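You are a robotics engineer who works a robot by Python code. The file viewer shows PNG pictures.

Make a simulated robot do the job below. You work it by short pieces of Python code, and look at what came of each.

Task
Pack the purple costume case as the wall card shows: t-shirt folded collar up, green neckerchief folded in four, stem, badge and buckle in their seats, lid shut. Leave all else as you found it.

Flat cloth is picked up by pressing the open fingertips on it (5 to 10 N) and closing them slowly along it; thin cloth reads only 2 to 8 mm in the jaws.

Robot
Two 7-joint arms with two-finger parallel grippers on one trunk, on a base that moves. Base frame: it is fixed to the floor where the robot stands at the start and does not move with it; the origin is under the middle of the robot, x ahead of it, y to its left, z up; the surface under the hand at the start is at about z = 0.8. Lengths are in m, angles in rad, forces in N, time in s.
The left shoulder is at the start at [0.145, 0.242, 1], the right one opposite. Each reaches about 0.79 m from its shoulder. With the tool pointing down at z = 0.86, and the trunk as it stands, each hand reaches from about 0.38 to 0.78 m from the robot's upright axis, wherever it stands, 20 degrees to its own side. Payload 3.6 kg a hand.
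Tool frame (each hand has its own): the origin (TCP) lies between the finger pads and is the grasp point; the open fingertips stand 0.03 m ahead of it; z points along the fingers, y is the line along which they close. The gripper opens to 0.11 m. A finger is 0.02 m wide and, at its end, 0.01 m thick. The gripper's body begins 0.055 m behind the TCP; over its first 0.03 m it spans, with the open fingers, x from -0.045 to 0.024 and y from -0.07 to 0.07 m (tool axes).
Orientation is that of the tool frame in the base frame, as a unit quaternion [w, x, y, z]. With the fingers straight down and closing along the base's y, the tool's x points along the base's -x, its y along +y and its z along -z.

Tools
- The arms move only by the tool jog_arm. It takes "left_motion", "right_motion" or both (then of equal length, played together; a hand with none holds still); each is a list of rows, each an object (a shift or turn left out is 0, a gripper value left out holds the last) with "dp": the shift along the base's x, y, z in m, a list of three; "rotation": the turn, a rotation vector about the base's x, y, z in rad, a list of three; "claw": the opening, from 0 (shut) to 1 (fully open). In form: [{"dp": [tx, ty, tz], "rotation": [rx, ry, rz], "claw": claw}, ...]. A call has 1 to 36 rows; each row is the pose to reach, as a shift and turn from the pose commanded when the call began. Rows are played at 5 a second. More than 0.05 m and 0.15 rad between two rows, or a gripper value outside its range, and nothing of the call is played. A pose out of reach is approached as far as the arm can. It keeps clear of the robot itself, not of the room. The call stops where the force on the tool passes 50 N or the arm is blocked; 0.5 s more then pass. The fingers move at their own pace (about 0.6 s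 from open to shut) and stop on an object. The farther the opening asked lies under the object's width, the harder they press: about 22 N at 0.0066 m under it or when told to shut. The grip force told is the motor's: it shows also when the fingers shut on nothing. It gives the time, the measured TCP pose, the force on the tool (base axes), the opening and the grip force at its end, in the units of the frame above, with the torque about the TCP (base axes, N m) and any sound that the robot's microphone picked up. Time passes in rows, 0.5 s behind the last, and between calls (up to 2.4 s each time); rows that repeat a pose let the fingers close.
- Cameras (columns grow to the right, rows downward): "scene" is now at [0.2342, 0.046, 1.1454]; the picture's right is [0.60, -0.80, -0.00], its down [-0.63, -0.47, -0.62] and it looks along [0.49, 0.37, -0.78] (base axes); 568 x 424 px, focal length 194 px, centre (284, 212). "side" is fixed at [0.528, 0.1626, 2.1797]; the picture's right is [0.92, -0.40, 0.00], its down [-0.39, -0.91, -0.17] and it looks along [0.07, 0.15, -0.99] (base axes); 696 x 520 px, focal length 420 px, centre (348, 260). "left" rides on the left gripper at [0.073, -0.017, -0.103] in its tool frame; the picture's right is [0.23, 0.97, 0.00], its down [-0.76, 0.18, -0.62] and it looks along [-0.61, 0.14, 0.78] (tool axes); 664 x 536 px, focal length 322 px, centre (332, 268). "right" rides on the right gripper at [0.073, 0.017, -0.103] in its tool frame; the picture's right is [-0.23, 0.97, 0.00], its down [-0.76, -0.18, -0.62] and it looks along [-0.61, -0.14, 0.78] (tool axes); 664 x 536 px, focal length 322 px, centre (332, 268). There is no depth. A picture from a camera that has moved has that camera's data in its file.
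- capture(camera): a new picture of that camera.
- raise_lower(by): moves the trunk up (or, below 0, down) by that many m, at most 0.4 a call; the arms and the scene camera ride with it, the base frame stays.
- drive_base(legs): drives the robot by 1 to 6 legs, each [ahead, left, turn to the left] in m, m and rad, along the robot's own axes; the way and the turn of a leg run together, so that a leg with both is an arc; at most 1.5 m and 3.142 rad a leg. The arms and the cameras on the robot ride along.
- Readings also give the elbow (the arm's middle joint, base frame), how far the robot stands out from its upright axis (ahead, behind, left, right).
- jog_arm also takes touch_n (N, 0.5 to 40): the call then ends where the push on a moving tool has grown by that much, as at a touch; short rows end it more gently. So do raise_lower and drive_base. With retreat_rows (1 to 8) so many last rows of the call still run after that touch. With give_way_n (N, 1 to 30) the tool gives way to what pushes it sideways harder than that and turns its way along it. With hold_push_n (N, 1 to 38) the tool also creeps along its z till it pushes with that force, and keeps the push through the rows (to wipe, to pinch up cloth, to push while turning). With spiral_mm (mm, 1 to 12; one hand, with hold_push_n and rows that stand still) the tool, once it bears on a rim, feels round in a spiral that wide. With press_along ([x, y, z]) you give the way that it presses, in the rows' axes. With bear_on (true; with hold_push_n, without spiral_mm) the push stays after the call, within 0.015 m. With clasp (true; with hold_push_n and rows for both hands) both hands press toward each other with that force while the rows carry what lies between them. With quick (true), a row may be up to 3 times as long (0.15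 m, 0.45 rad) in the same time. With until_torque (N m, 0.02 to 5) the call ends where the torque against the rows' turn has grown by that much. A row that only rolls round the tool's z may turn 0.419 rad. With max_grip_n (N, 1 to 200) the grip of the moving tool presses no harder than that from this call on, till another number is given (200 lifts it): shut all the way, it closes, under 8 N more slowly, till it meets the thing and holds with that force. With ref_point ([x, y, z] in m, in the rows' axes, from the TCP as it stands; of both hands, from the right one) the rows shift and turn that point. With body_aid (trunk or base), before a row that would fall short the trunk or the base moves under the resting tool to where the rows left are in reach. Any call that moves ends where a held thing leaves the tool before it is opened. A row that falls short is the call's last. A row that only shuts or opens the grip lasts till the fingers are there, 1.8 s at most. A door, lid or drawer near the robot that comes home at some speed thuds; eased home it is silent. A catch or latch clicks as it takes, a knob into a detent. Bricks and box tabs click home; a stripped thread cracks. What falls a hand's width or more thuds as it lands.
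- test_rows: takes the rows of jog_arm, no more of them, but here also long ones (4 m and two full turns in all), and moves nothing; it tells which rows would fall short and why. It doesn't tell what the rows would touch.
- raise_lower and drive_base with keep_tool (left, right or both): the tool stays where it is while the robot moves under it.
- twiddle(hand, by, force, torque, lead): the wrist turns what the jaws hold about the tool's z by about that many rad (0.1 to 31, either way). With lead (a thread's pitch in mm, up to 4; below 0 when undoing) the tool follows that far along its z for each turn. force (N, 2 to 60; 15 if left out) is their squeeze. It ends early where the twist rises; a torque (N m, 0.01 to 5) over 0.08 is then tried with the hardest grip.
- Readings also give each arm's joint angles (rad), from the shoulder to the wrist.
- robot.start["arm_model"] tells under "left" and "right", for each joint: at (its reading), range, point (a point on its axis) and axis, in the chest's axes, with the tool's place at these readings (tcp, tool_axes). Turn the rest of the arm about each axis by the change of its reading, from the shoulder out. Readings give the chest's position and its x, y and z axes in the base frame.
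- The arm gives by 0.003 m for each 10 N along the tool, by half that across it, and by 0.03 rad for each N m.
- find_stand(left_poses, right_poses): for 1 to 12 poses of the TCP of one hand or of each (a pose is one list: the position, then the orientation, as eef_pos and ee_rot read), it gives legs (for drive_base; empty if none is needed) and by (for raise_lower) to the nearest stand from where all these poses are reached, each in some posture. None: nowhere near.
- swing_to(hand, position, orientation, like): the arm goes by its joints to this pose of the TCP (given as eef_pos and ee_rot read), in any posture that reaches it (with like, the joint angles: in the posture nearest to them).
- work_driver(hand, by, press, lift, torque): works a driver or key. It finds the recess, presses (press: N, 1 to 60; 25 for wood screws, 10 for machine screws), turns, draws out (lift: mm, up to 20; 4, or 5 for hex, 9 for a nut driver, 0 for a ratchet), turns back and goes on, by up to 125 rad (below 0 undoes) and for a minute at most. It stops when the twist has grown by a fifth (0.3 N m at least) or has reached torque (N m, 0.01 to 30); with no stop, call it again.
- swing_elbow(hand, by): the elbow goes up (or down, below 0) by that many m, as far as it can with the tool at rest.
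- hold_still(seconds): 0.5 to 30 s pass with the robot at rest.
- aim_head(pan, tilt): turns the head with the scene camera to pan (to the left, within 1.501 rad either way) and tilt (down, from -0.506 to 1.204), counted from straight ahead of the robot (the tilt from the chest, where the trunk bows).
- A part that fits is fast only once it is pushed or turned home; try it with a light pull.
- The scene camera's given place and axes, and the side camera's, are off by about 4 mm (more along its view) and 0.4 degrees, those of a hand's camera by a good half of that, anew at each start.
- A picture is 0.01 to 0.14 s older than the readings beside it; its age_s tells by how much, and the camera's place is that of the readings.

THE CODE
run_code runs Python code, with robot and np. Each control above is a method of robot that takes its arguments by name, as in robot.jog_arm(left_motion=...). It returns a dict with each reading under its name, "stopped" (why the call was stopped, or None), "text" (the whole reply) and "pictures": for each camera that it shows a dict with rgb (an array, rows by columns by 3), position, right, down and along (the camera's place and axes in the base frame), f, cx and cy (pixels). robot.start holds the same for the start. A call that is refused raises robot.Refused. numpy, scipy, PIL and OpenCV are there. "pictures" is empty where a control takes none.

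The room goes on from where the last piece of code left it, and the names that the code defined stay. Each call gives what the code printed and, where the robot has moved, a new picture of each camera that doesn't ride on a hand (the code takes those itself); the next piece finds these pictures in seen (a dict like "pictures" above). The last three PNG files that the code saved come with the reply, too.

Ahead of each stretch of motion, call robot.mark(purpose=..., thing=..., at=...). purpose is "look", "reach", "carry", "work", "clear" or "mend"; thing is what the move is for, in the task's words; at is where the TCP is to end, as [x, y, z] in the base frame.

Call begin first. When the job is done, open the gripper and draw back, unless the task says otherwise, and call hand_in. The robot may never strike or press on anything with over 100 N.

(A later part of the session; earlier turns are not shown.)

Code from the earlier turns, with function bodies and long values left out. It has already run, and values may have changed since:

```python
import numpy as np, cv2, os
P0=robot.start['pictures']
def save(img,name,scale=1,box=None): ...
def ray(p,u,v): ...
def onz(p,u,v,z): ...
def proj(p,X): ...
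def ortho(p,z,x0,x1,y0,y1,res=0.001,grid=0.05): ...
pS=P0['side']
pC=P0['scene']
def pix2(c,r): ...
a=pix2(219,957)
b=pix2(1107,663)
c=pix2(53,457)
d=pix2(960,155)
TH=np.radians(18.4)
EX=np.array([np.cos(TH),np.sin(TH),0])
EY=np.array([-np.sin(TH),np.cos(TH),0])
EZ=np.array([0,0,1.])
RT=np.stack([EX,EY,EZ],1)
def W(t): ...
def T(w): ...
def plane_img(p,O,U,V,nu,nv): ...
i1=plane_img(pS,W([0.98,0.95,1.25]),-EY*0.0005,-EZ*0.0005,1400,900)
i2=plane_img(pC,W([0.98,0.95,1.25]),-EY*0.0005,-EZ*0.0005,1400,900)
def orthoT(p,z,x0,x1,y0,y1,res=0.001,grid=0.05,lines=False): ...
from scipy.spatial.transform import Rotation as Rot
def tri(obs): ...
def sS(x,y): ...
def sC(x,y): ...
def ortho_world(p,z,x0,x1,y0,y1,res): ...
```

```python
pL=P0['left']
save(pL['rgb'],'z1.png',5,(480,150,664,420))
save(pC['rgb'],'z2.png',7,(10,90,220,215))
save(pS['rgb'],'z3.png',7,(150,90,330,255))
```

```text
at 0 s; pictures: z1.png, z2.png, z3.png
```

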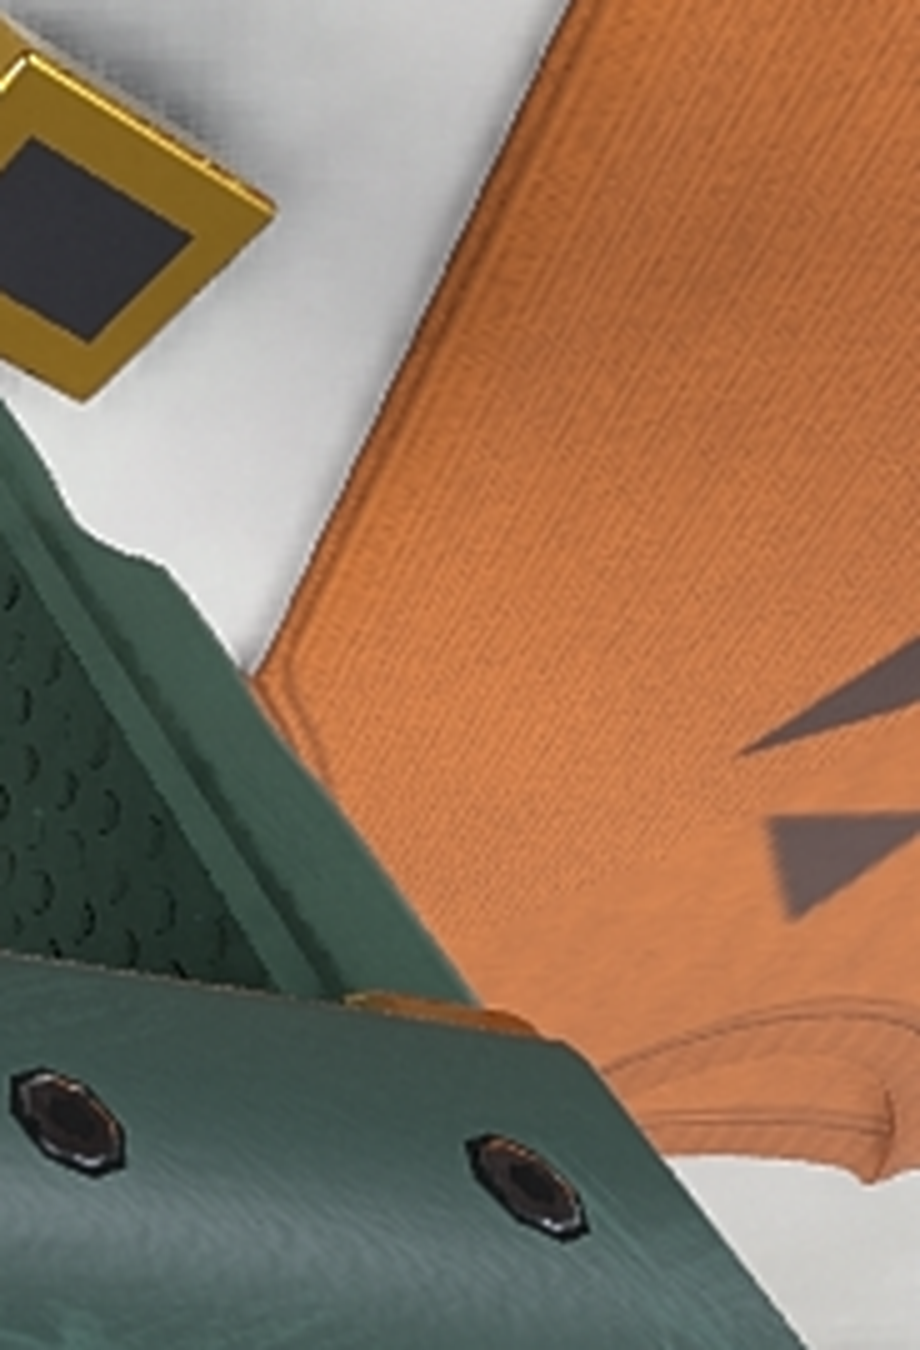

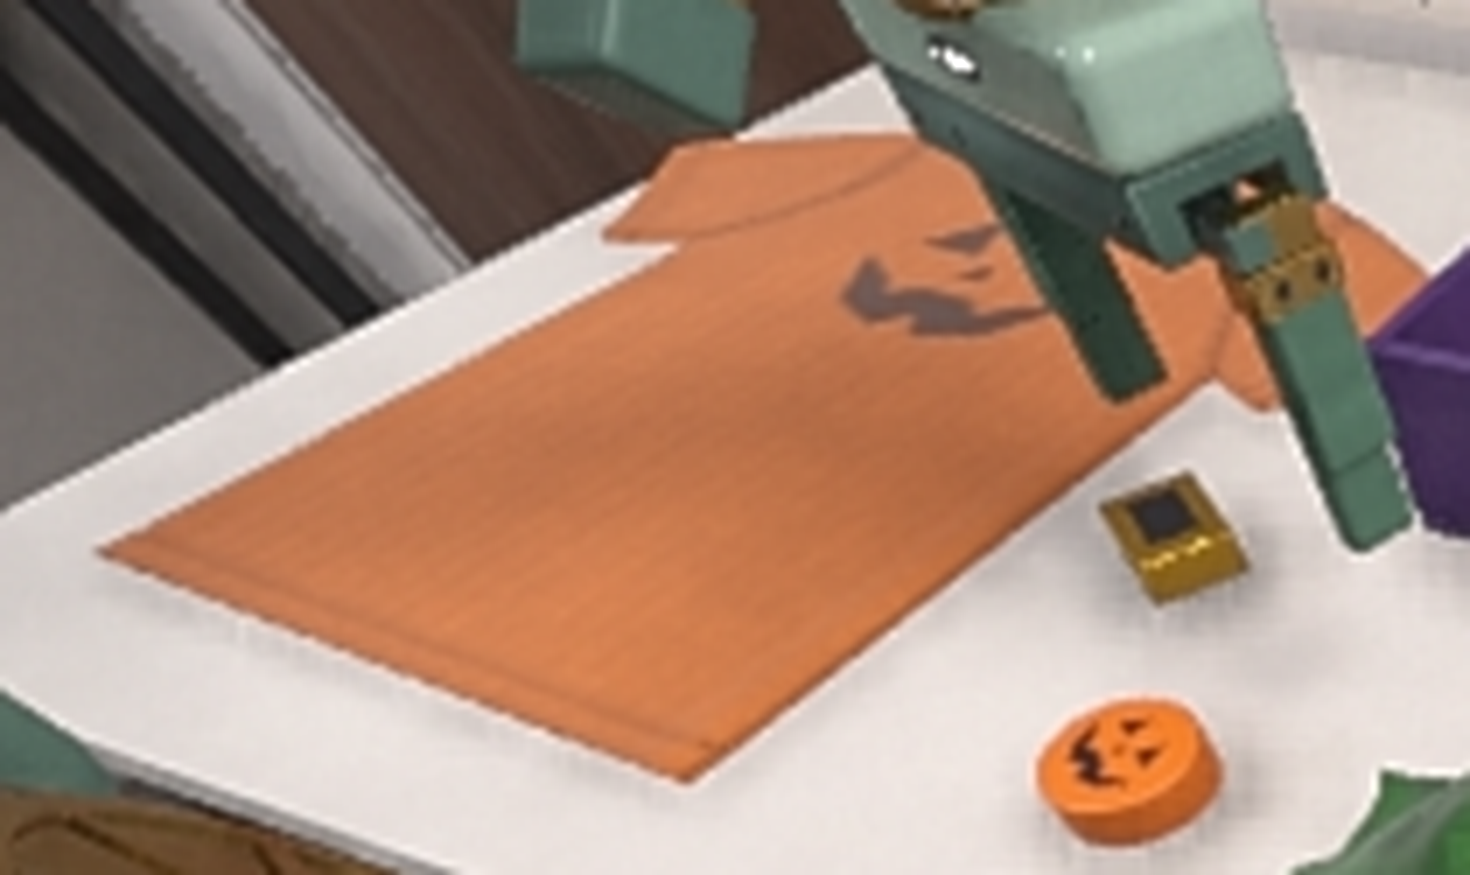

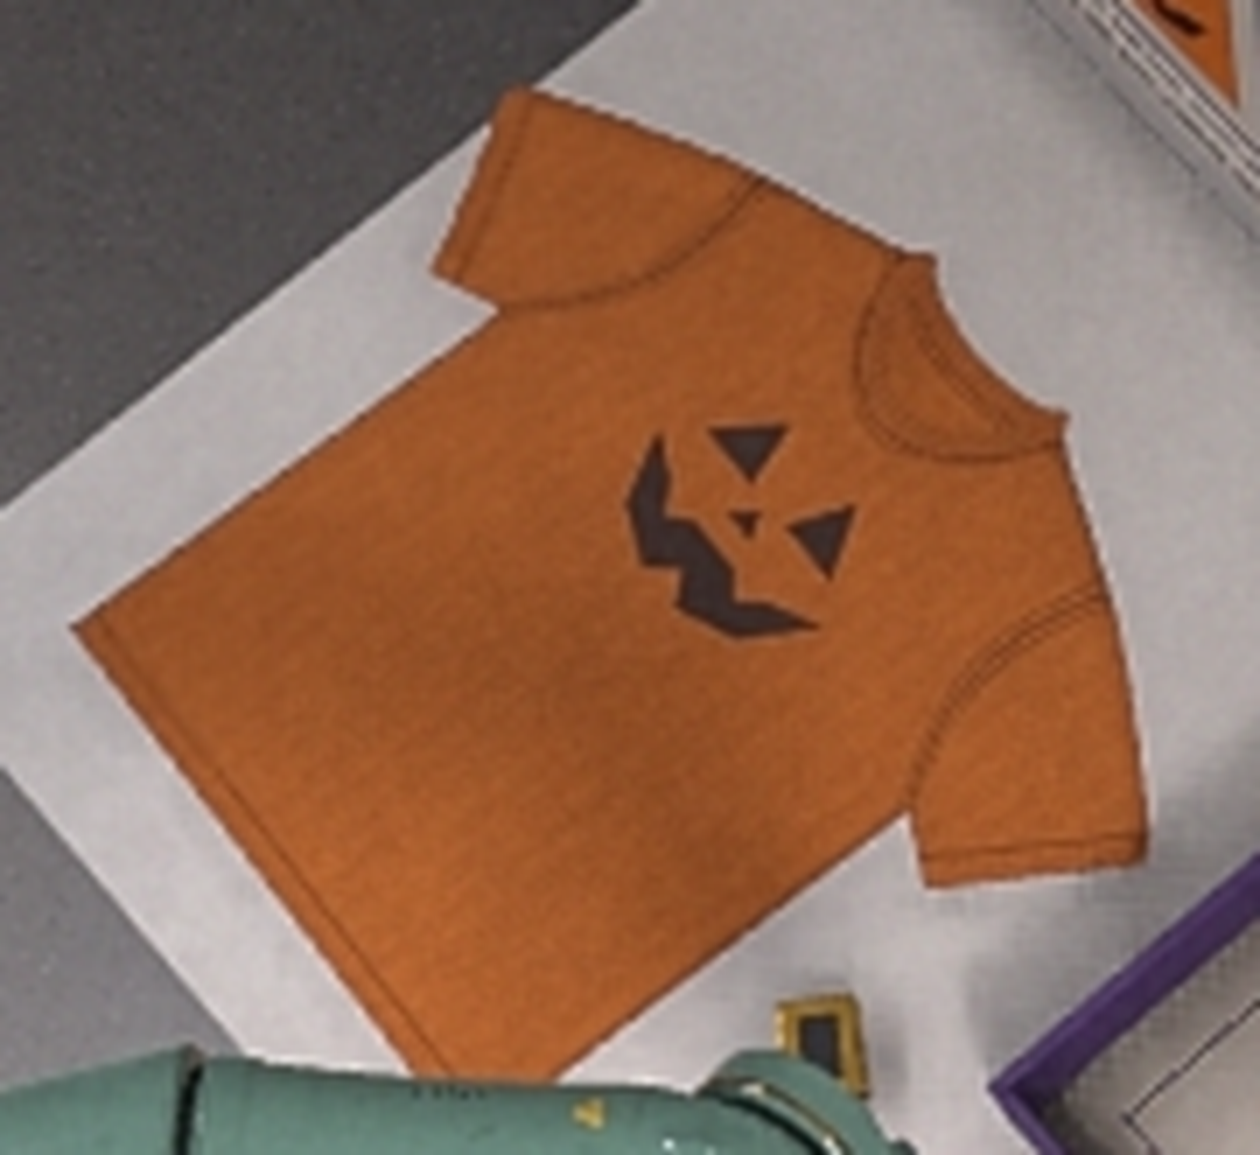

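```python
import time
AM=robot.start['arm_model']
R0=np.array([[-1,0,0],[0,1,0],[0,0,-1.]])
def Rz(a): return Rot.from_rotvec([0,0,a]).as_matrix()
def Rx(a): return Rot.from_rotvec([a,0,0]).as_matrix()
def Ry(a): return Rot.from_rotvec([0,a,0]).as_matrix()
def q2R(q): return Rot.from_quat([q[1],q[2],q[3],q[0]]).as_matrix()
def R2q(R): q=Rot.from_matrix(R).as_quat(); return [float(q[3]),float(q[0]),float(q[1]),float(q[2])]
def rod(ax,a):
    K=np.array([[0,-ax[2],ax[1]],[ax[2],0,-ax[0]],[-ax[1],ax[0],0]]); return np.eye(3)+np.sin(a)*K+(1-np.cos(a))*K@K
MOD={h:dict(at=np.array(m['at']),rng=np.array(m['range']),pt=np.array(m['point']),ax=np.array(m['axis'])/np.linalg.norm(m['axis'],axis=1,keepdims=True),tcp=np.array(m['tcp']),R=np.array(m['tool_axes'])) for h,m in AM.items()}
def fk(h,q,cp,cR,tr=True):
    m=MOD[h];R=cR.copy();t=cp.copy();pts=[];axs=[]
    for i in range(7):
        pts.append(R@m['pt'][i]+t);axs.append(R@m['ax'][i])
        Ri=rod(m['ax'][i],q[i]-m['at'][i]); t=t+R@(m['pt'][i]-Ri@m['pt'][i]); R=R@Ri
    return R@m['tcp']+t,R@(m['R'].T if tr else m['R']),np.array(pts),np.array(axs)
s=robot.start
cp0=np.array(s['chest position']);cR0=np.array(s['chest axes']).T
for h in ('left','right'):
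    p,R,pts,axs=fk(h,s[h+'_joint angles'],cp0,cR0)
    print(h,p.round(4),s[h+'_eef_pos'],R.round(3),q2R(s[h+'_ee_rot']).round(3),pts.round(3),sep='\n')
def RT_(yaw=0,pitch=0,roll=0):
    # tool orientation in the table frame: yaw about z, then lean: pitch>0 fingers point to +X', roll>0 fingers point to +Y'
    return Ry(-pitch)@Rx(roll)@Rz(yaw)@R0
def pose(pT,R): return [*map(float,W(pT)),*R2q(RT@R)]
for yy in (0.72,0.535):
    r=robot.find_stand(left_poses=[pose([0.79,yy,0.83],RT_())],right_poses=[pose([0.44,yy,0.83],RT_())]);print(r['text'])
    r=robot.find_stand(right_poses=[pose([0.79,yy,0.83],RT_())],left_poses=[pose([0.44,yy,0.83],RT_())]);print(r['text'])
```

```text
left
[0.3859 0.4143 0.9294]
[0.3867, 0.4144, 0.9286]
[[-1.     0.006 -0.005]
 [ 0.006  1.    -0.003]
 [ 0.005 -0.003 -1.   ]]
[[-1.     0.006 -0.006]
 [ 0.006  1.    -0.002]
 [ 0.006 -0.002 -1.   ]]
[[0.145 0.174 1.   ]
 [0.145 0.242 1.   ]
 [0.128 0.322 1.046]
 [0.117 0.511 1.157]
 [0.212 0.495 1.155]
 [0.387 0.415 1.119]
 [0.387 0.415 1.064]]
right
[ 0.5906 -0.3591  0.9859]
[0.5912, -0.359, 0.9854]
[[-1.     0.009 -0.001]
 [ 0.009  1.    -0.004]
 [ 0.001 -0.004 -1.   ]]
[[-1.     0.008 -0.002]
 [ 0.008  1.    -0.004]
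 [ 0.002 -0.004 -1.   ]]
[[ 0.145 -0.174  1.   ]
 [ 0.145 -0.242  1.   ]
 [ 0.2   -0.316  1.017]
 [ 0.348 -0.471  1.067]
 [ 0.435 -0.452  1.104]
 [ 0.591 -0.358  1.176]
 [ 0.591 -0.359  1.121]]
legs: [[0.0, 0.6, 0.0], [0.0, 0.0, 0.262]]
by: 0.1
legs: [[-0.15, 0.6, 0.0], [0.0, 0.0, 1.047]]
by: -0.1
legs: [[-0.15, 0.675, 0.0], [0.0, 0.0, -0.524]]
by: 0.0
legs: [[-0.075, 0.45, 0.0], [0.0, 0.0, 1.047]]
by: 0.0
at 0 s; pictures: scene, side
```

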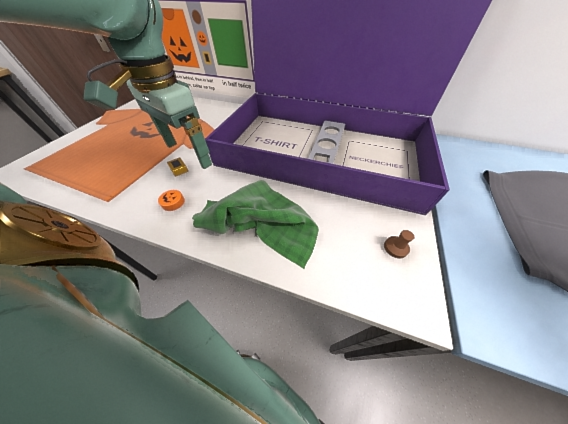

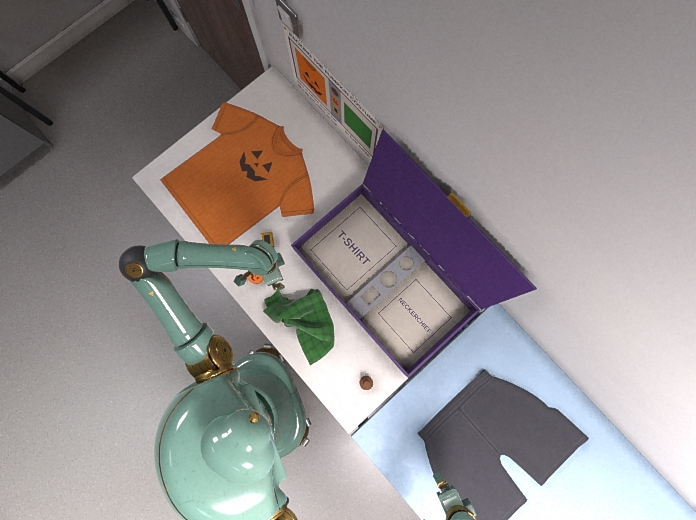

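```python
from scipy.spatial.transform import Slerp
ST={'r':robot.start}
def upd(r):
    if 'left_eef_pos' in r: ST['r']=r
    return r
def cur(h):
    r=ST['r']; return T(r[h+'_eef_pos']), RT.T@q2R(r[h+'_ee_rot'])
def base_now():
    x,y,a=ST['r']['robot x, y, heading']; p=T([x,y,0]); return p[0],p[1],a-TH
def rows_from(p0,R0_,poses):
    out=[]
    for p,R,c in poses:
        row={'dp':[float(v) for v in W(np.asarray(p)-p0)],'rotation':[float(v) for v in W(Rot.from_matrix(R@R0_.T).as_rotvec())]}
        if c is not None: row['claw']=float(np.clip(c,0,1))
        out.append(row)
    return out
def emu(stand,poses):
    # table-frame poses as seen from an imagined stand -> same poses relative to the present stand
    bx,by,ba=base_now(); Rr=Rz(ba-stand[2])
    return [(Rr@(np.asarray(p)-[stand[0],stand[1],0])+[bx,by,0],Rr@R,c) for p,R,c in poses]
def test(L=None,R=None,stand=None):
    kw={}
    for h,ps in (('left',L),('right',R)):
        if ps is None: continue
        if stand is not None: ps=emu(stand,ps)
        kw[h+'_motion']=rows_from(*cur(h),ps)
    try: return robot.test_rows(**kw)
    except robot.Refused as e: return {'text':'REFUSED '+str(e)}
def sidefolds(pf=0.15,pn=0.0):
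    L=[];R=[]
    def add(y,z,roll): 
        L.append(([0.785,y-0.007,z],RT_(0,pf,roll),None)); R.append(([0.44,y+0.007,z],RT_(0,pn,roll),None))
    add(0.72,0.92,0);add(0.72,0.83,0);add(0.56,0.99,0);add(0.73,0.835,-0.5);add(0.73,0.9,-0.3)
    add(0.565,0.88,0);add(0.565,0.83,0);add(0.73,0.99,0);add(0.555,0.835,0.5);add(0.555,0.92,0.3)
    L.append(([0.62,0.70,0.88],RT_(-np.pi/2),None));R.append(([0.62,0.555,0.88],RT_(np.pi/2),None))
    L.append(([0.62,0.70,0.83],RT_(-np.pi/2),None));R.append(([0.62,0.555,0.83],RT_(np.pi/2),None))
    L.append(([0.62,0.70,1.15],RT_(-np.pi/2),None));R.append(([0.62,0.555,1.15],RT_(np.pi/2),None))
    return L,R
for st in [(0.07,0.66,-0.35),(0.06,0.6,-0.2),(0.05,0.72,-0.5),(0.08,0.55,0)]:
    r=test(*sidefolds(),stand=st); print(st,r['text'],'\n')
print(r.keys())
print(T(onz(pS,50,148,0.8)),T(onz(pS,50,148,0.0)),T(onz(pS,52,120,0.0)))
```

```text
(0.07, 0.66, -0.35) left hand would fall short: row 13 (row 13: joint 5 at its end (1 is at the shoulder); short by 0.126 m and 0.0 rad; another posture of the arm reaches the last pose; with body_aid the robot looks for a place from which the rows are in reach)
right hand would fall short: row 1, 2, 3, 4, 5, 6, 7, 8, 9, 10, 11, 13 (row 1: joint 6, 7 at its end (1 is at the shoulder); short by 0.421 m and 0.244 rad; the last pose is in reach with the trunk moved by 0.2 m; with body_aid the robot looks for a place from which the rows are in reach) 

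(0.06, 0.6, -0.2) left hand would fall short: row 9, 10, 13 (row 9: the arm is stretched; short by 0.019 m and 0.035 rad; another posture of the arm reaches the last pose; with body_aid the robot looks for a place from which the rows are in reach)
right hand would fall short: row 1, 2, 3, 4, 5, 6, 7, 8, 9, 10, 11, 13 (row 1: joint 6, 7 at its end (1 is at the shoulder); short by 0.431 m and 0.14 rad; the last pose is in reach with the trunk moved by 0.1 m; with body_aid the robot looks for a place from which the rows are in reach) 

(0.05, 0.72, -0.5) left hand would fall short: row 9, 13 (row 9: the arm is stretched; short by 0.015 m and 0.035 rad; another posture of the arm reaches the last pose; with body_aid the robot looks for a place from which the rows are in reach)
right hand would fall short: row 1, 2, 3, 4, 5, 6, 7, 8, 9, 10, 13 (row 1: joint 6, 7 at its end (1 is at the shoulder); short by 0.395 m and 0.332 rad; no clear posture reaches the last pose from here; it does with the base 0.071 m ahead and 0.071 to the left and the trunk moved by 0.15; with body_aid the robot looks for a place from which the rows are in reach) 

(0.08, 0.55, 0) left hand would fall short: row 3, 9, 10, 13 (row 3: the arm is stretched; short by 0.005 m and 0.0 rad; another posture of the arm reaches the last pose; with body_aid the robot looks for a place from which the rows are in reach)
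right hand would fall short: row 1, 2, 3, 4, 5, 6, 7, 8, 9, 10, 11 (row 1: joint 6, 7 at its end (1 is at the shoulder); short by 0.422 m and 0.0 rad; another posture of the arm reaches the last pose; with body_aid the robot looks for a place from which the rows are in reach) 

dict_keys(['stopped', 'text', 'left hand would fall short', 'right hand would fall short', 'pictures'])
[0.19658116 1.14834184 0.8       ] [-0.00969551  1.82136774  0.        ] [0.09453703 1.95041382 0.        ]
at 0 s; pictures: scene, side
```

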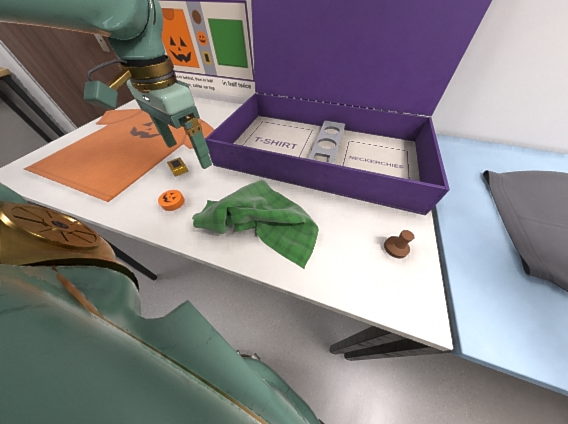

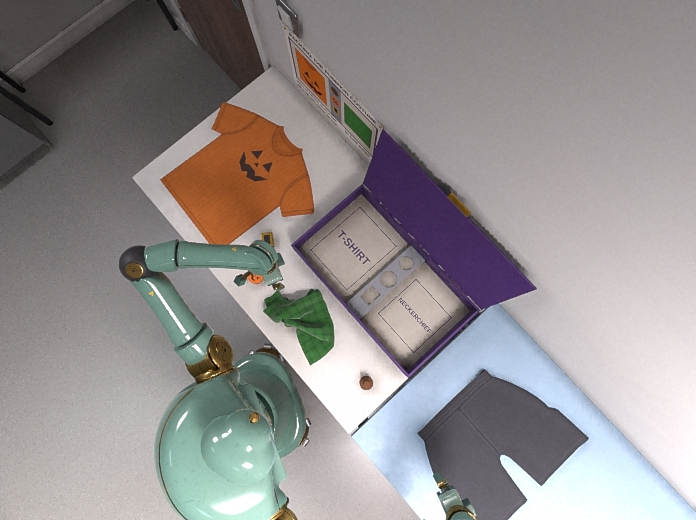

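```python
def chest_at(stand,dz=0.0,bow=None,cx=None):
    cp,cR=CH['p'].copy(),CH['R'].copy()
    cp[2]+=dz
    if bow is not None: cR=Ry(bow)
    if cx is not None: cp[0]=cx
    Rr=Rz(stand[2]); return Rr@cp+[stand[0],stand[1],0],Rr@cR
CH={'p':np.array([0.129,0,1.0069]),'R':Ry(0.3595)}
def ik(h,p,R,q0,cp,cR,it=60,center=0.0,wq=None):
    q=np.array(q0,float);m=MOD[h];lo,hi=m['rng'].T
    for k in range(it):
        pp,RR,pts,axs=fk(h,q,cp,cR)
        e=np.r_[np.asarray(p)-pp,0.3*Rot.from_matrix(R@RR.T).as_rotvec()]
        J=np.vstack([np.cross(axs,pp-pts).T,0.3*axs.T])
        if np.linalg.norm(e)<2e-4 and (center==0 or k>it//2): break
        Ji=J.T@np.linalg.inv(J@J.T+3e-4*np.eye(6))
        dq=Ji@e
        if center and k<it-10:
            g=1/np.maximum(q-lo,0.05)**2-1/np.maximum(hi-q,0.05)**2
            n=(np.eye(7)-Ji@J)@g; dq+=center*n/max(1,np.linalg.norm(n))
        s=np.abs(dq).max(); dq*=min(1,0.4/s) if s>0 else 1
        q=np.clip(q+dq,lo,hi)
    pp,RR,pts,axs=fk(h,q,cp,cR)
    err=np.linalg.norm(np.asarray(p)-pp)+0.3*np.linalg.norm(Rot.from_matrix(R@RR.T).as_rotvec())
    return q,err,pts
def margin(h,q): lo,hi=MOD[h]['rng'].T; return np.minimum(q-lo,hi-q).min()
def sols(h,p,R,cp,cR,n=30,seed=0):
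    rs=np.random.RandomState(seed);lo,hi=MOD[h]['rng'].T;out=[]
    for i in range(n):
        q,e,pts=ik(h,p,R,lo+(hi-lo)*rs.rand(7),cp,cR,80,0.15)
        if e<0.002 and not any(np.abs(q-o[0]).max()<0.5 for o in out): out.append((q,margin(h,q),pts[3]))
    return sorted(out,key=lambda o:-o[1])
np.set_printoptions(precision=3,suppress=True,linewidth=160)
st=(0.07,0.66,-0.35)
cp,cR=chest_at(st,0.1)
L,R=sidefolds()
for h,ps in (('left',L),('right',R)):
    for i in (1,8,11,12):
        print(h,i,ps[i][0])
        for q,mg,el in sols(h,ps[i][0],ps[i][1],cp,cR,16): print('   ',q.round(2),round(mg,2),el)
```

```text
left 1 [0.785, 0.713, 0.83]
    [ 1.5   0.74 -1.16  1.45  1.73 -1.89  1.58] 0.98 [0.573 0.937 1.008]
    [ 1.94  0.76 -1.86  1.45 -2.08  1.45 -2.49] 0.51 [0.588 0.935 1.095]
    [ 1.1  -0.13  0.3   1.45  1.73  2.59  2.1 ] 0.27 [0.497 0.728 0.89 ]
    [ 1.09 -0.09  0.26  1.45  0.79 -2.63  1.14] 0.24 [0.499 0.738 0.888]
    [-1.02  2.44  0.99  1.45  1.99 -1.25  1.42] 0.12 [0.591 0.921 1.132]
left 8 [0.785, 0.548, 0.835]
left 11 [0.62, 0.7, 0.83]
    [ 1.68  0.92 -1.53  2.04 -2.34  1.8   2.48] 0.48 [0.564 0.982 1.048]
    [ 1.55  0.91 -1.38  2.04  1.94 -1.92  0.5 ] 0.48 [0.558 0.983 1.026]
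left 12 [0.62, 0.7, 1.15]
    [ 2.55  0.8  -1.61  1.75 -1.97  2.41  2.04] 0.42 [0.544 0.96  1.238]
    [-0.39  2.37  1.26  1.75 -1.72  2.18  2.1 ] 0.2 [0.52  0.963 1.272]
right 1 [0.44, 0.727, 0.83]
right 8 [0.44, 0.562, 0.835]
    [ 1.42  0.4  -1.42  2.13  1.72 -1.52  1.74] 0.38 [0.34  0.203 0.959]
    [ 1.74  0.4  -1.73  2.13 -2.07  1.14 -2.07] 0.38 [0.368 0.193 1.04 ]
    [ 2.56 -0.15 -2.53  2.13 -2.04 -0.13 -0.9 ] 0.03 [0.392 0.353 1.262]
right 11 [0.62, 0.555, 0.83]
    [ 1.83 -0.11 -1.71  1.19 -2.13  1.7   2.02] 0.29 [0.434 0.338 1.066]
right 12 [0.62, 0.555, 1.15]
    [ 2.49 -0.23 -1.63  0.79 -1.87  2.28  1.47] 0.17 [0.397 0.391 1.257]
    [ 2.78 -0.36 -2.33  0.79 -2.8  -1.96 -0.46] 0.05 [0.36  0.434 1.301]
at 0 s; pictures: none, as the robot has not moved
```

```python
def mark(purpose,thing,atT): robot.mark(purpose=purpose,thing=thing,at=[float(v) for v in W(atT)])
def show(r):
    upd(r)
    print('t',r.get('time'),'stopped',r.get('stopped'))
    for h in ('left','right'):
        if h+'_eef_pos' in r:
            print(h,T(r[h+'_eef_pos']).round(4),'F',T(r[h+'_contact_force']).round(1),'w',r[h+'_gripper_width'],'g',r[h+'_grasp_force'],'q',np.round(r[h+'_joint angles'],2),'elb',T(r[h+'_elbow']))
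    return r
mark('reach','t-shirt',[0.785,0.713,0.9])
r=show(robot.raise_lower(by=0.12)); print(r['text'])
```

```text
t 2.0 stopped None
left [0.498 0.271 1.048] F [-0.3 -0.2  0.1] w 0.11 g 0.1 q [ 0.22  2.3  -0.1   2.06  2.62 -1.42  0.72] elb [0.264 0.415 1.329]
right [ 0.449 -0.527  1.103] F [ 0.4 -0.4 -0.1] w 0.11 g 0.1 q [ 2.1   0.76 -1.55  1.13 -2.39  2.42  2.62] elb [ 0.174 -0.516  1.202]
time: 2.0
left_eef_pos: [0.3873, 0.4139, 1.0478]
left_ee_rot: [-0.003, 0.002, 1.0, 0.001]
left_contact_force: [-0.2, -0.3, 0.1]
left_torque: [0.04, -0.03, 0.0]
left_gripper_width: 0.11
left_grasp_force: 0.1
left_joint angles: [0.222, 2.295, -0.105, 2.061, 2.615, -1.419, 0.721]
left_elbow: [0.1198, 0.477, 1.3291]
right_eef_pos: [0.5919, -0.3584, 1.1035]
right_ee_rot: [0.0, 0.004, 1.0, -0.002]
right_contact_force: [0.5, -0.3, -0.1]
right_torque: [0.04, 0.06, 0.0]
right_gripper_width: 0.11
right_grasp_force: 0.1
right_joint angles: [2.098, 0.759, -1.548, 1.129, -2.388, 2.419, 2.618]
right_elbow: [0.328, -0.435, 1.2021]
trunk travel left (down, up): [-0.24, 0.523]
robot x, y, heading: [-0.0021, -0.0001, 0.004]
stands out: [0.65, 0.27, 0.55, 0.5]
chest position: [0.0755, -0.0001, 1.1276]
chest axes: [[0.9784, 0.0, -0.2068], [0.0, 1.0, 0.0001], [0.2068, -0.0001, 0.9784]]
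head pan, tilt: [0.648, 0.901]
at 2 s; pictures: scene, side
```

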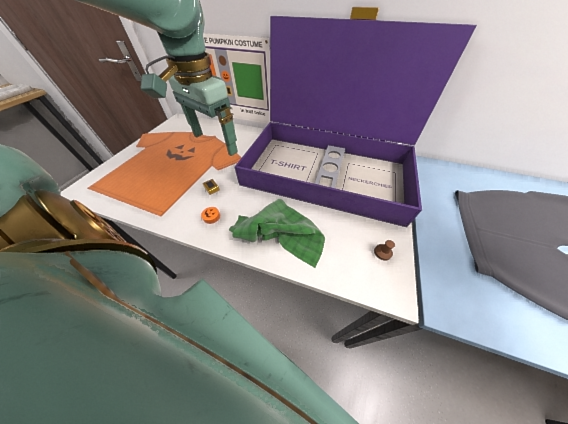

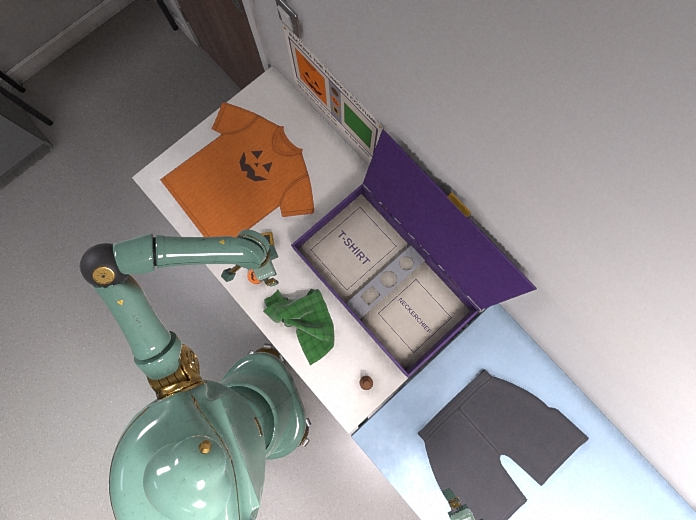

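```python
P1={k:v for k,v in seen.items()}
P1['left']=robot.capture(camera='left')['pictures']['left']
CH={'p':np.array([0.0775,0,1.1276]),'R':Ry(0.2083)}
def follow(h,poses,q0,cp,cR):
    q=np.array(q0);mg=9;er=0;qs=[]
    for p,R,c in poses:
        q,e,pts=ik(h,p,R,q,cp,cR,30,0.12); mg=min(mg,margin(h,q),q[3]-0.3); er=max(er,e); qs.append(q)
    return mg,er,qs
def foldposes(side,pf,pn):
    F=[];N=[]
    def add(y,z,roll): F.append(([0.785,y-0.007,z],RT_(0,pf,roll),None)); N.append(([0.44,y+0.007,z],RT_(0,pn,roll),None))
    if side=='L': add(0.72,0.83,0);add(0.56,0.99,0);add(0.72,0.835,-0.4)
    else: add(0.555,0.83,0);add(0.72,0.99,0);add(0.555,0.835,0.4)
    return F,N
QL=[1.5,0.74,-1.16,1.45,1.73,-1.89,1.58]; QR=[1.42,0.4,-1.42,2.13,1.72,-1.52,1.74]
t0=time.time();res=[]
for side in 'LR':
  for far in ('left','right'):
    F,N=foldposes(side,0.2,0.0); out=[]
    for by in np.arange(0.35,0.96,0.075):
        for ba in (-0.6,-0.4,-0.2,0,0.2,0.4,0.6):
            bx=0.14 if by<0.5 else 0.09
            cp,cR=chest_at((bx,by,ba))
            a=follow('left',F if far=='left' else N,QL,cp,cR)
            if a[1]>0.003: continue
            b=follow('right',N if far=='left' else F,QR,cp,cR)
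            if b[1]>0.003: continue
            out.append((round(min(a[0],b[0]),2),bx,round(by,3),ba,round(a[0],2),round(b[0],2)))
    print(side,far,[tuple(map(float,o)) for o in sorted(out,reverse=True)[:8]])
print(time.time()-t0)
save(P1['left']['rgb'],'l1.png',2); save(P1['side']['rgb'],'s1.png',3,(80,220,400,520))
```

```text
L left []
L right []
R left []
R right [(0.19, 0.14, 0.425, 0.6, 0.19, 0.37)]
4.950926780700684
at 2 s; pictures: l1.png, s1.png
```

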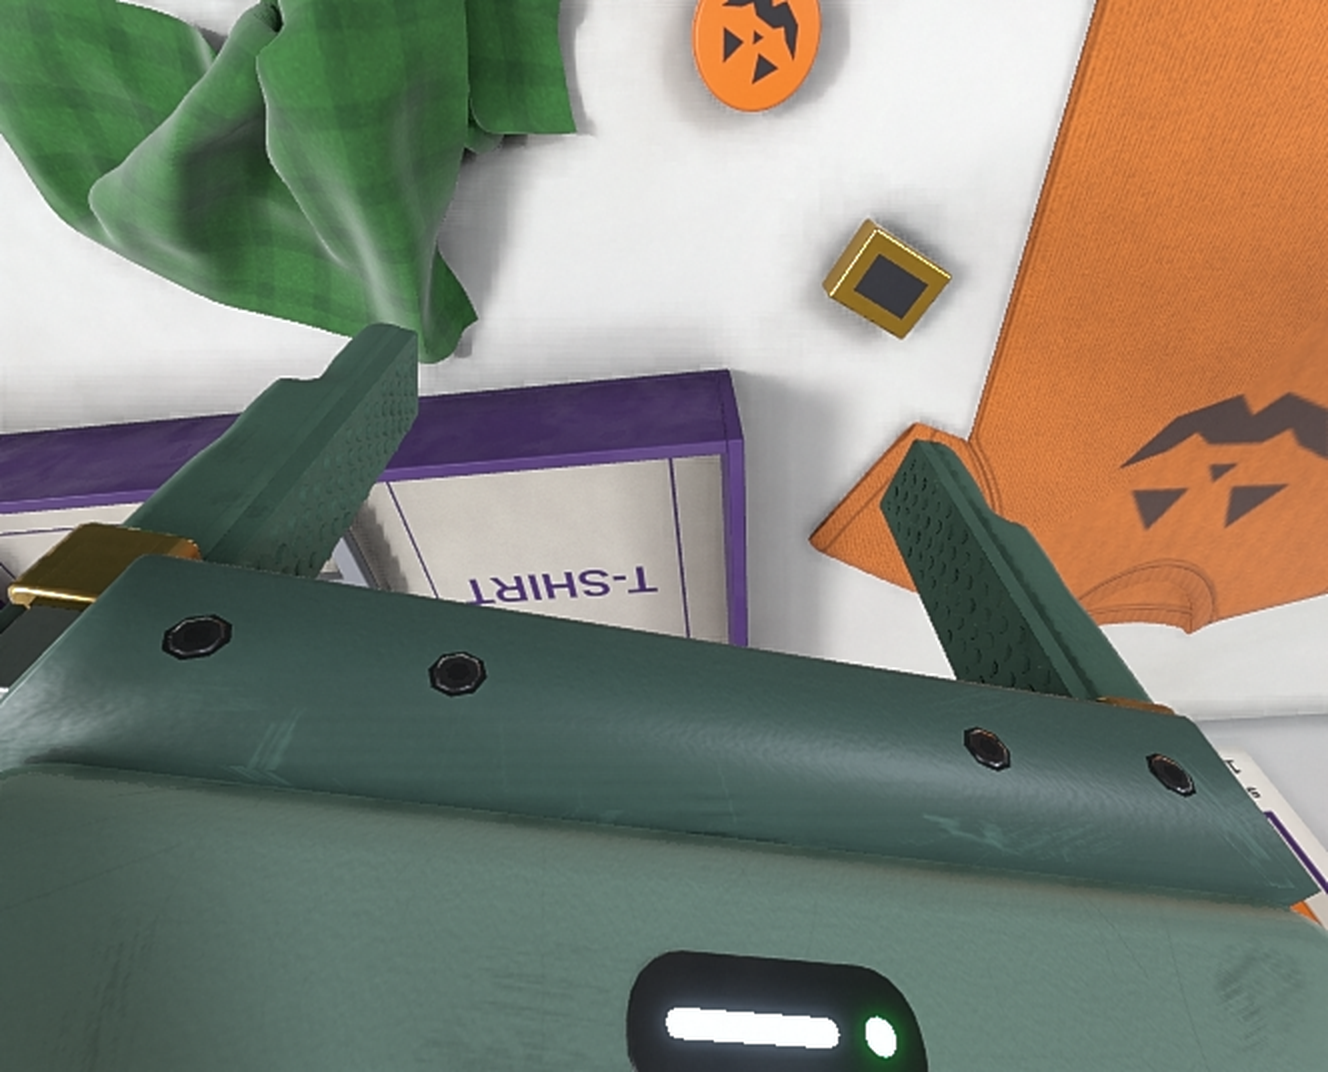

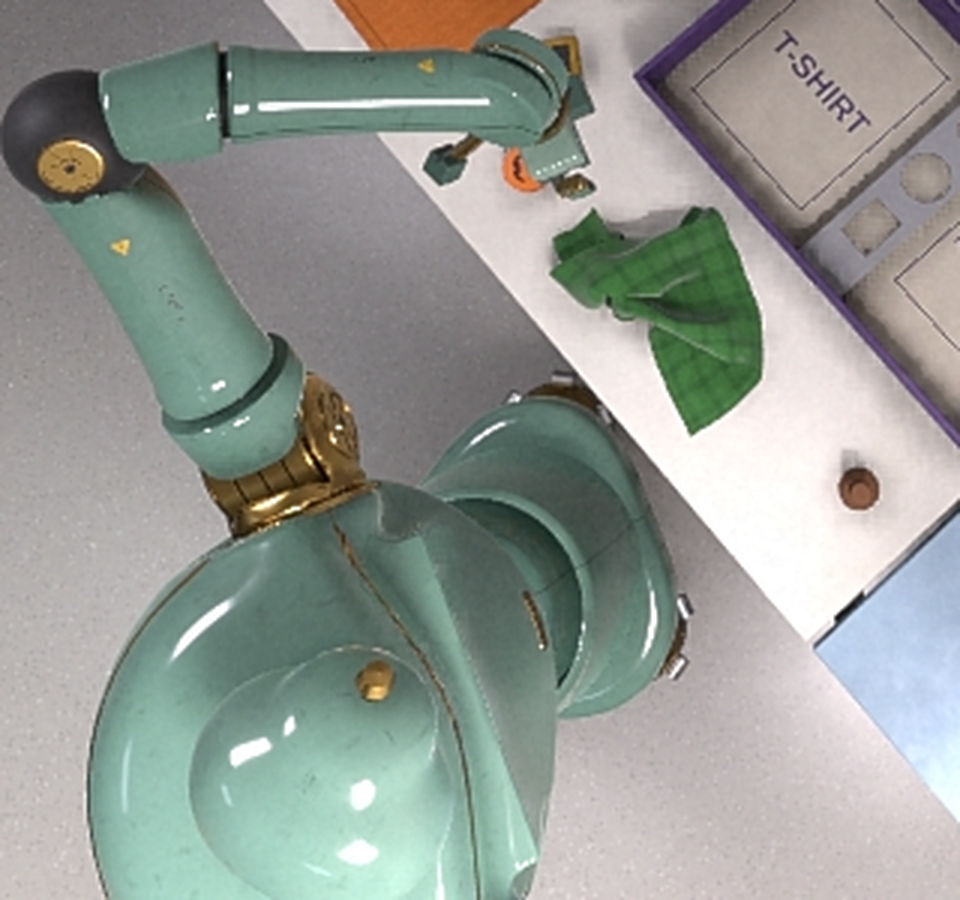

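```python
def fs(L=None,R=None):
    kw={}
    if L: kw['left_poses']=[pose(p,Rr) for p,Rr,*_ in L]
    if R: kw['right_poses']=[pose(p,Rr) for p,Rr,*_ in R]
    r=robot.find_stand(**kw)
    if r.get('legs') is None: return r['text']
    bx,by,ba=base_now()
    for a,l,t in r['legs']:
        bx+=a*np.cos(ba)-l*np.sin(ba); by+=a*np.sin(ba)+l*np.cos(ba); ba+=t
    return np.round([bx,by,ba],3),r['by']
for x in (0.75,0.8,0.85,0.9,0.95,1.0,1.1):
    print(x,fs([([x,0.45,0.83],RT_())],[([x,0.15,0.83],RT_())]))
for side in 'LR':
    F,N=foldposes(side,0.2,0.0)
    print(side,fs(F,N),fs(N,F))
```

```text
0.75 (array([ 0.21 ,  0.405, -0.055]), 0.0)
0.8 (array([ 0.233,  0.476, -0.055]), 0.0)
0.85 (array([ 0.21 ,  0.405, -0.055]), 0.0)
0.9 legs: None
by: None
0.95 legs: None
by: None
1.0 legs: None
by: None
1.1 legs: None
by: None
L (array([ 0.634,  0.976, -1.888]), 0.1) (array([0.09 , 0.523, 0.73 ]), -0.1)
R (array([ 0.443,  1.117, -1.364]), -0.1) (array([0.138, 0.428, 0.73 ]), 0.0)
at 2 s; pictures: scene, side
```

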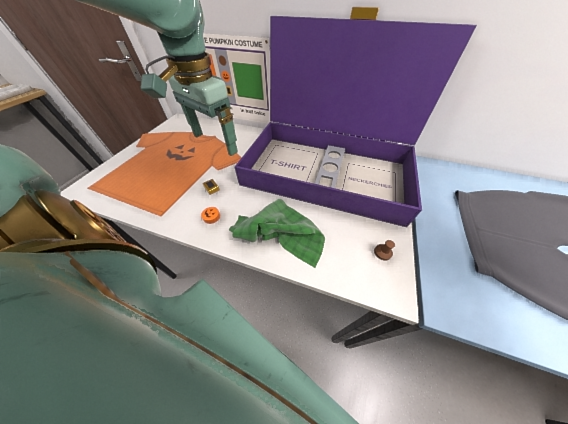

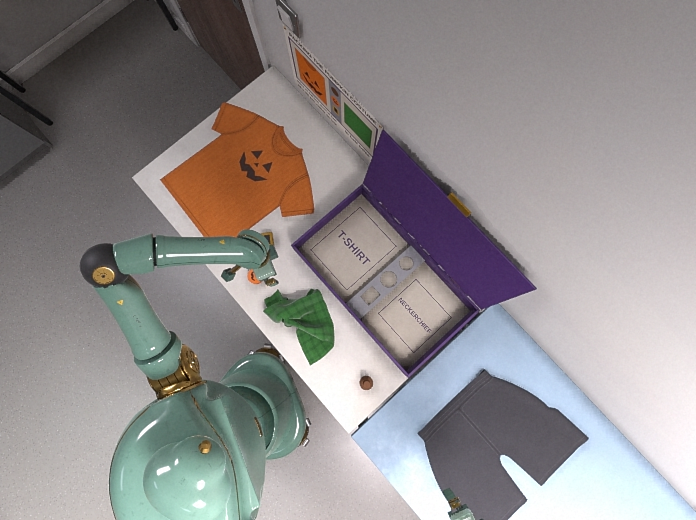

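```python
def chest(stand,dz):
    # dz: trunk height over the start height
    bow=max(0,0.3595-dz*1.26); cp=np.array([0.004+0.355*np.sin(bow),0,1.0069+dz]); Rr=Rz(stand[2])
    return Rr@cp+[stand[0],stand[1],0],Rr@Ry(bow)
def base_clear(st):
    out=9
    for leg in ([0.375,0.835],[0.375,-0.225]):
        d=Rz(-st[2])[:2,:2]@(np.array(leg)-st[:2]); q=np.abs(d)-[0.23-0.09,0.27-0.09]
        out=min(out,np.linalg.norm(np.maximum(q,0))-0.09-0.025)
    return out
def foldposes(side,pf,pn,rl=0.2,top=0.0,xf=0.78):
    F=[];N=[]
    def add(y,z,roll): F.append(([xf,y-0.007,z],RT_(0,pf,roll),None)); N.append(([0.44,y+0.007,z],RT_(0,pn,roll*0.5),None))
    if side=='L': add(0.725,0.83,0);add(0.58,0.985,top);add(0.72,0.835,-rl)
    else: add(0.545,0.83,0);add(0.70,0.985,top);add(0.545,0.835,rl)
    return F,N
def rel(st,p): return (Rz(-st[2])@(np.asarray(p)-[st[0],st[1],0]))[:2]
t0=time.time()
for side in 'LR':
  for far in ('left','right'):
    F,N=foldposes(side,0.2,0.0,rl=0.2 if (side=='L')==(far=='left') else 0.0,top=0.25 if far=='right' else -0.25); out=[]
    for dz in (0.0,0.12):
     for bx in (0.08,0.12,0.16,0.2):
      for by in (np.arange(0.3,0.61,0.05) if far=='right' else np.arange(0.55,1.1,0.075)):
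        for ba in ((0.2,0.4,0.6,0.8) if far=='right' else (-0.2,-0.4,-0.6,-0.8)):
            st=np.array([bx,by,ba])
            if base_clear(st)<0.015: continue
            cp,cR=chest(st,dz)
            near=min(rel(st,n[0])[0] for n in N)-np.linalg.norm(cp[:2]-st[:2])
            if near<0.22: continue
            a=follow(far,F,QL if far=='left' else QR,cp,cR)
            if a[1]>0.003: continue
            nh='right' if far=='left' else 'left'
            b=follow(nh,N,QL if nh=='left' else QR,cp,cR)
            if b[1]>0.003: continue
            out.append((round(min(a[0],b[0]),2),dz,bx,round(by,3),ba,round(a[0],2),round(b[0],2),round(near,2)))
    print(side,far)
    for o in sorted(out,reverse=True)[:10]: print('   ',tuple(map(float,o)))
print(time.time()-t0)
```

```text
L left
    (0.22, 0.12, 0.08, 0.925, -0.8, 0.36, 0.22, 0.31)
    (0.21, 0.0, 0.12, 1.0, -0.8, 0.36, 0.21, 0.29)
    (0.19, 0.0, 0.08, 0.925, -0.8, 0.66, 0.19, 0.26)
    (0.02, 0.12, 0.08, 0.625, -0.2, 0.57, 0.02, 0.25)
L right
    (0.42, 0.12, 0.2, 0.35, 0.8, 0.59, 0.42, 0.26)
    (0.38, 0.12, 0.2, 0.4, 0.8, 0.54, 0.38, 0.22)
    (0.37, 0.12, 0.16, 0.45, 0.6, 0.58, 0.37, 0.23)
    (0.33, 0.12, 0.16, 0.35, 0.8, 0.33, 0.46, 0.29)
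    (0.32, 0.12, 0.16, 0.4, 0.8, 0.68, 0.32, 0.25)
    (0.32, 0.12, 0.12, 0.45, 0.6, 0.32, 0.34, 0.26)
    (0.27, 0.12, 0.2, 0.4, 0.6, 0.41, 0.27, 0.23)
    (0.26, 0.12, 0.12, 0.4, 0.8, 0.5, 0.26, 0.28)
    (0.24, 0.12, 0.12, 0.55, 0.4, 0.5, 0.24, 0.23)
    (0.21, 0.12, 0.12, 0.6, 0.2, 0.21, 0.28, 0.23)
R left
    (0.15, 0.0, 0.08, 0.925, -0.8, 0.25, 0.15, 0.28)
R right
    (0.51, 0.12, 0.16, 0.3, 0.8, 0.62, 0.51, 0.3)
    (0.46, 0.12, 0.2, 0.3, 0.8, 0.73, 0.46, 0.27)
    (0.44, 0.12, 0.2, 0.35, 0.8, 0.65, 0.44, 0.23)
    (0.41, 0.12, 0.16, 0.35, 0.6, 0.48, 0.41, 0.27)
    (0.4, 0.12, 0.12, 0.4, 0.6, 0.59, 0.4, 0.27)
    (0.38, 0.12, 0.16, 0.4, 0.6, 0.7, 0.38, 0.24)
    (0.38, 0.12, 0.16, 0.35, 0.8, 0.8, 0.38, 0.26)
    (0.34, 0.12, 0.12, 0.45, 0.4, 0.39, 0.34, 0.26)
    (0.33, 0.12, 0.12, 0.3, 0.8, 0.33, 0.43, 0.33)
    (0.31, 0.12, 0.12, 0.35, 0.8, 0.72, 0.31, 0.29)
6.383484363555908
at 2 s; pictures: none, as the robot has not moved
```

```python
S1=np.array([0.165,0.36,0.76])
cp,cR=chest(S1,0.12)
print('base clear',base_clear(S1))
for side in 'LR':
    F,N=foldposes(side,0.2,0.0,rl=0.15,top=0.2)
    for h,ps,q0 in (('right',F,QR),('left',N,QL)):
        q=q0
        for p,R,c in ps:
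            q,e,pts=ik(h,p,R,q,cp,cR,40,0.12); print(side,h,np.round(p,3),rel(S1,p),q.round(2),round(e,4),'elb',pts[3])
pre=np.array([0.66,0.58,1.02]); Rpre=RT_(0,0.1,0)
print(rel(S1,pre))
for q,mg,el in sols('right',pre,Rpre,cp,cR,20): print('   ',q.round(2),round(mg,2),el)
```

```text
base clear 0.22501999026879918
L right [0.78  0.718 0.83 ] [ 0.692 -0.164] [ 1.45  0.1  -1.1   0.64  1.41 -1.8   1.8 ] 0.0 elb [0.622 0.455 1.036]
L right [0.78  0.573 0.985] [ 0.593 -0.269] [ 1.71  0.85 -1.33  1.67  1.95 -1.89  2.14] 0.0 elb [0.715 0.252 1.114]
L right [0.78  0.713 0.835] [ 0.689 -0.168] [ 1.57 -0.11 -1.22  0.19  1.47 -1.77  1.65] 0.0042 elb [0.578 0.504 1.069]
L left [0.44  0.732 0.83 ] [0.456 0.08 ] [ 1.47  0.47 -1.54  1.85  1.88 -1.87  1.22] 0.0 elb [0.19  0.877 1.036]
L left [0.44  0.587 0.985] [ 0.356 -0.025] [ 2.05  0.1  -1.62  1.99  2.35 -1.86  1.7 ] 0.0 elb [0.286 0.811 1.204]
L left [0.44  0.727 0.835] [0.452 0.077] [ 1.46  0.49 -1.51  1.85  1.92 -1.84  1.17] 0.0 elb [0.185 0.878 1.035]
R right [0.78  0.538 0.83 ] [ 0.568 -0.295] [ 1.34  0.8  -1.27  1.61  1.67 -1.88  2.12] 0.0 elb [0.7   0.252 1.029]
R right [0.78  0.693 0.985] [ 0.675 -0.182] [ 1.7   0.43 -1.26  1.18  1.84 -1.92  2.05] 0.0 elb [0.688 0.378 1.108]
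R right [0.78  0.538 0.835] [ 0.568 -0.295] [ 1.2   0.86 -1.1   1.7   1.57 -1.76  2.03] 0.0 elb [0.693 0.225 1.013]
R left [0.44  0.552 0.83 ] [ 0.332 -0.05 ] [ 1.49  0.06 -1.67  1.94  1.87 -1.9   1.74] 0.0 elb [0.292 0.801 1.031]
R left [0.44  0.707 0.985] [0.438 0.062] [ 1.99  0.4  -1.64  1.95  2.32 -1.93  1.41] 0.0 elb [0.216 0.871 1.185]
R left [0.44  0.552 0.835] [ 0.332 -0.05 ] [ 1.53  0.02 -1.7   1.93  1.9  -1.95  1.81] 0.0 elb [0.304 0.792 1.044]
[ 0.51  -0.182]
    [ 2.13  0.68 -1.75  1.81 -2.02  1.92 -1.89] 0.7 [0.7   0.297 1.207]
    [-0.96  2.48  1.32  1.81 -1.95  1.86 -1.87] 0.09 [0.696 0.296 1.22 ]
    [-0.9   2.49  1.24  1.81  2.38 -1.78  2.4 ] 0.07 [0.691 0.296 1.234]
at 2 s; pictures: none, as the robot has not moved
```

```python
def foldposes2(side,pf=0.15):
    F=[];N=[]
    def add(y,z,roll): F.append(([0.793,y-0.008,z],RT_(0,pf,roll),None)); N.append(([0.432,y+0.008,z],RT_(0,0,roll),None))
    if side=='R': add(0.54,0.83,0);add(0.69,0.99,0.1);add(0.535,0.835,0.3)
    else: add(0.695,0.83,0);add(0.53,0.99,0.0);add(0.70,0.835,-0.25)
    return F,N
for side in 'RL':
    F,N=foldposes2(side); out=[]
    for bx in (0.14,0.17,0.2):
      for by in np.arange(0.27,0.58,0.04):
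        for ba in (0.3,0.45,0.6,0.75,0.9):
            st=np.array([bx,by,ba])
            if base_clear(st)<0.02: continue
            cp,cR=chest(st,0.12)
            near=min(rel(st,n[0])[0] for n in N)
            if near<0.28: continue
            a=follow('right',F,QR,cp,cR)
            if a[1]>0.003: continue
            b=follow('left',N,QL,cp,cR)
            if b[1]>0.003: continue
            out.append((round(min(a[0],b[0]),2),bx,round(by,3),ba,round(a[0],2),round(b[0],2),round(near,2),round(min(q[3] for q in a[2]),2)))
    print(side)
    for o in sorted(out,reverse=True)[:14]: print('   ',tuple(map(float,o)))
```

```text
R
    (0.43, 0.2, 0.27, 0.9, 0.59, 0.43, 0.36, 0.89)
    (0.38, 0.2, 0.31, 0.75, 0.54, 0.38, 0.33, 0.84)
    (0.38, 0.17, 0.27, 0.9, 0.39, 0.38, 0.38, 0.69)
    (0.33, 0.2, 0.35, 0.75, 0.71, 0.33, 0.3, 1.12)
    (0.33, 0.2, 0.31, 0.9, 0.67, 0.33, 0.33, 1.16)
    (0.31, 0.17, 0.39, 0.6, 0.58, 0.31, 0.3, 0.89)
    (0.31, 0.17, 0.35, 0.75, 0.66, 0.31, 0.32, 0.96)
    (0.31, 0.17, 0.31, 0.75, 0.31, 0.42, 0.35, 0.61)
    (0.3, 0.14, 0.39, 0.6, 0.35, 0.3, 0.33, 0.65)
    (0.28, 0.17, 0.31, 0.9, 0.72, 0.28, 0.35, 1.02)
    (0.27, 0.14, 0.35, 0.75, 0.47, 0.27, 0.35, 0.77)
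    (0.23, 0.2, 0.35, 0.6, 0.43, 0.23, 0.3, 0.77)
    (0.23, 0.14, 0.31, 0.9, 0.54, 0.23, 0.36, 0.84)
    (0.22, 0.2, 0.35, 0.9, 0.57, 0.22, 0.3, 1.36)
L
    (0.37, 0.2, 0.35, 0.9, 0.54, 0.37, 0.29, 0.84)
    (0.32, 0.17, 0.35, 0.9, 0.33, 0.32, 0.31, 0.63)
    (0.24, 0.17, 0.39, 0.75, 0.24, 0.36, 0.29, 0.54)
    (0.2, 0.14, 0.43, 0.75, 0.41, 0.2, 0.29, 0.71)
    (0.16, 0.14, 0.39, 0.9, 0.49, 0.16, 0.3, 0.79)
    (-0.1, 0.2, 0.31, 0.9, -0.1, 0.48, 0.32, 0.2)
at 2 s; pictures: none, as the robot has not moved
```

```python
for st in [(0.195,0.345,0.88),(0.17,0.33,0.88),(0.15,0.36,0.85),(0.16,0.30,0.88)]:
  for pn in (0.0,-0.2):
    N=[([0.43,0.62,0.95],RT_(0,pn,0),None)]
    for y,z,roll in [(0.548,0.87,0),(0.548,0.83,0),(0.70,0.99,0),(0.543,0.835,0.3),(0.55,0.89,0.2),(0.70,0.87,0),(0.70,0.83,0),(0.54,0.99,0),(0.71,0.835,-0.25)]:
        N.append(([0.432,y,z],RT_(0,pn,roll),None))
    print(st,pn,test(L=N,stand=st)['text'])
```

```text
(0.195, 0.345, 0.88) 0.0 left hand would fall short: row 1, 2, 3, 4, 5, 6, 7, 8, 9, 10 (row 1: joint 1, 2 at its end (1 is at the shoulder); short by 0.106 m and 0.209 rad; another posture of the arm reaches the last pose; with body_aid the robot looks for a place from which the rows are in reach)
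(0.195, 0.345, 0.88) -0.2 left hand would fall short: row 1, 2, 3, 4, 5, 6, 7, 8, 9, 10 (row 1: joint 1, 2 at its end (1 is at the shoulder); short by 0.125 m and 0.262 rad; another posture of the arm reaches the last pose; with body_aid the robot looks for a place from which the rows are in reach)
(0.17, 0.33, 0.88) 0.0 left hand would fall short: row 1, 2, 3, 4, 5, 6, 7, 8, 9, 10 (row 1: joint 1, 2 at its end (1 is at the shoulder); short by 0.116 m and 0.227 rad; another posture of the arm reaches the last pose; with body_aid the robot looks for a place from which the rows are in reach)
(0.17, 0.33, 0.88) -0.2 left hand would fall short: row 1, 2, 3, 4, 5, 6, 7, 8, 9, 10 (row 1: joint 1, 2 at its end (1 is at the shoulder); short by 0.136 m and 0.279 rad; another posture of the arm reaches the last pose; with body_aid the robot looks for a place from which the rows are in reach)
(0.15, 0.36, 0.85) 0.0 left hand would fall short: row 1, 2, 3, 4, 5, 6, 7, 8, 9, 10 (row 1: joint 1, 2 at its end (1 is at the shoulder); short by 0.139 m and 0.262 rad; another posture of the arm reaches the last pose; with body_aid the robot looks for a place from which the rows are in reach)
(0.15, 0.36, 0.85) -0.2 left hand would fall short: row 1, 2, 3, 4, 5, 6, 7, 8, 9, 10 (row 1: joint 1, 2 at its end (1 is at the shoulder); short by 0.158 m and 0.297 rad; another posture of the arm reaches the last pose; with body_aid the robot looks for a place from which the rows are in reach)
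(0.16, 0.3, 0.88) 0.0 left hand would fall short: row 1, 2, 3, 4, 5, 6, 7, 8, 9, 10 (row 1: joint 1, 2 at its end (1 is at the shoulder); short by 0.107 m and 0.209 rad; another posture of the arm reaches the last pose; with body_aid the robot looks for a place from which the rows are in reach)
(0.16, 0.3, 0.88) -0.2 left hand would fall short: row 1, 2, 3, 4, 5, 6, 7, 8, 9, 10 (row 1: joint 1, 2 at its end (1 is at the shoulder); short by 0.129 m and 0.262 rad; another posture of the arm reaches the last pose; with body_aid the robot looks for a place from which the rows are in reach)
at 2 s; pictures: scene, side
```

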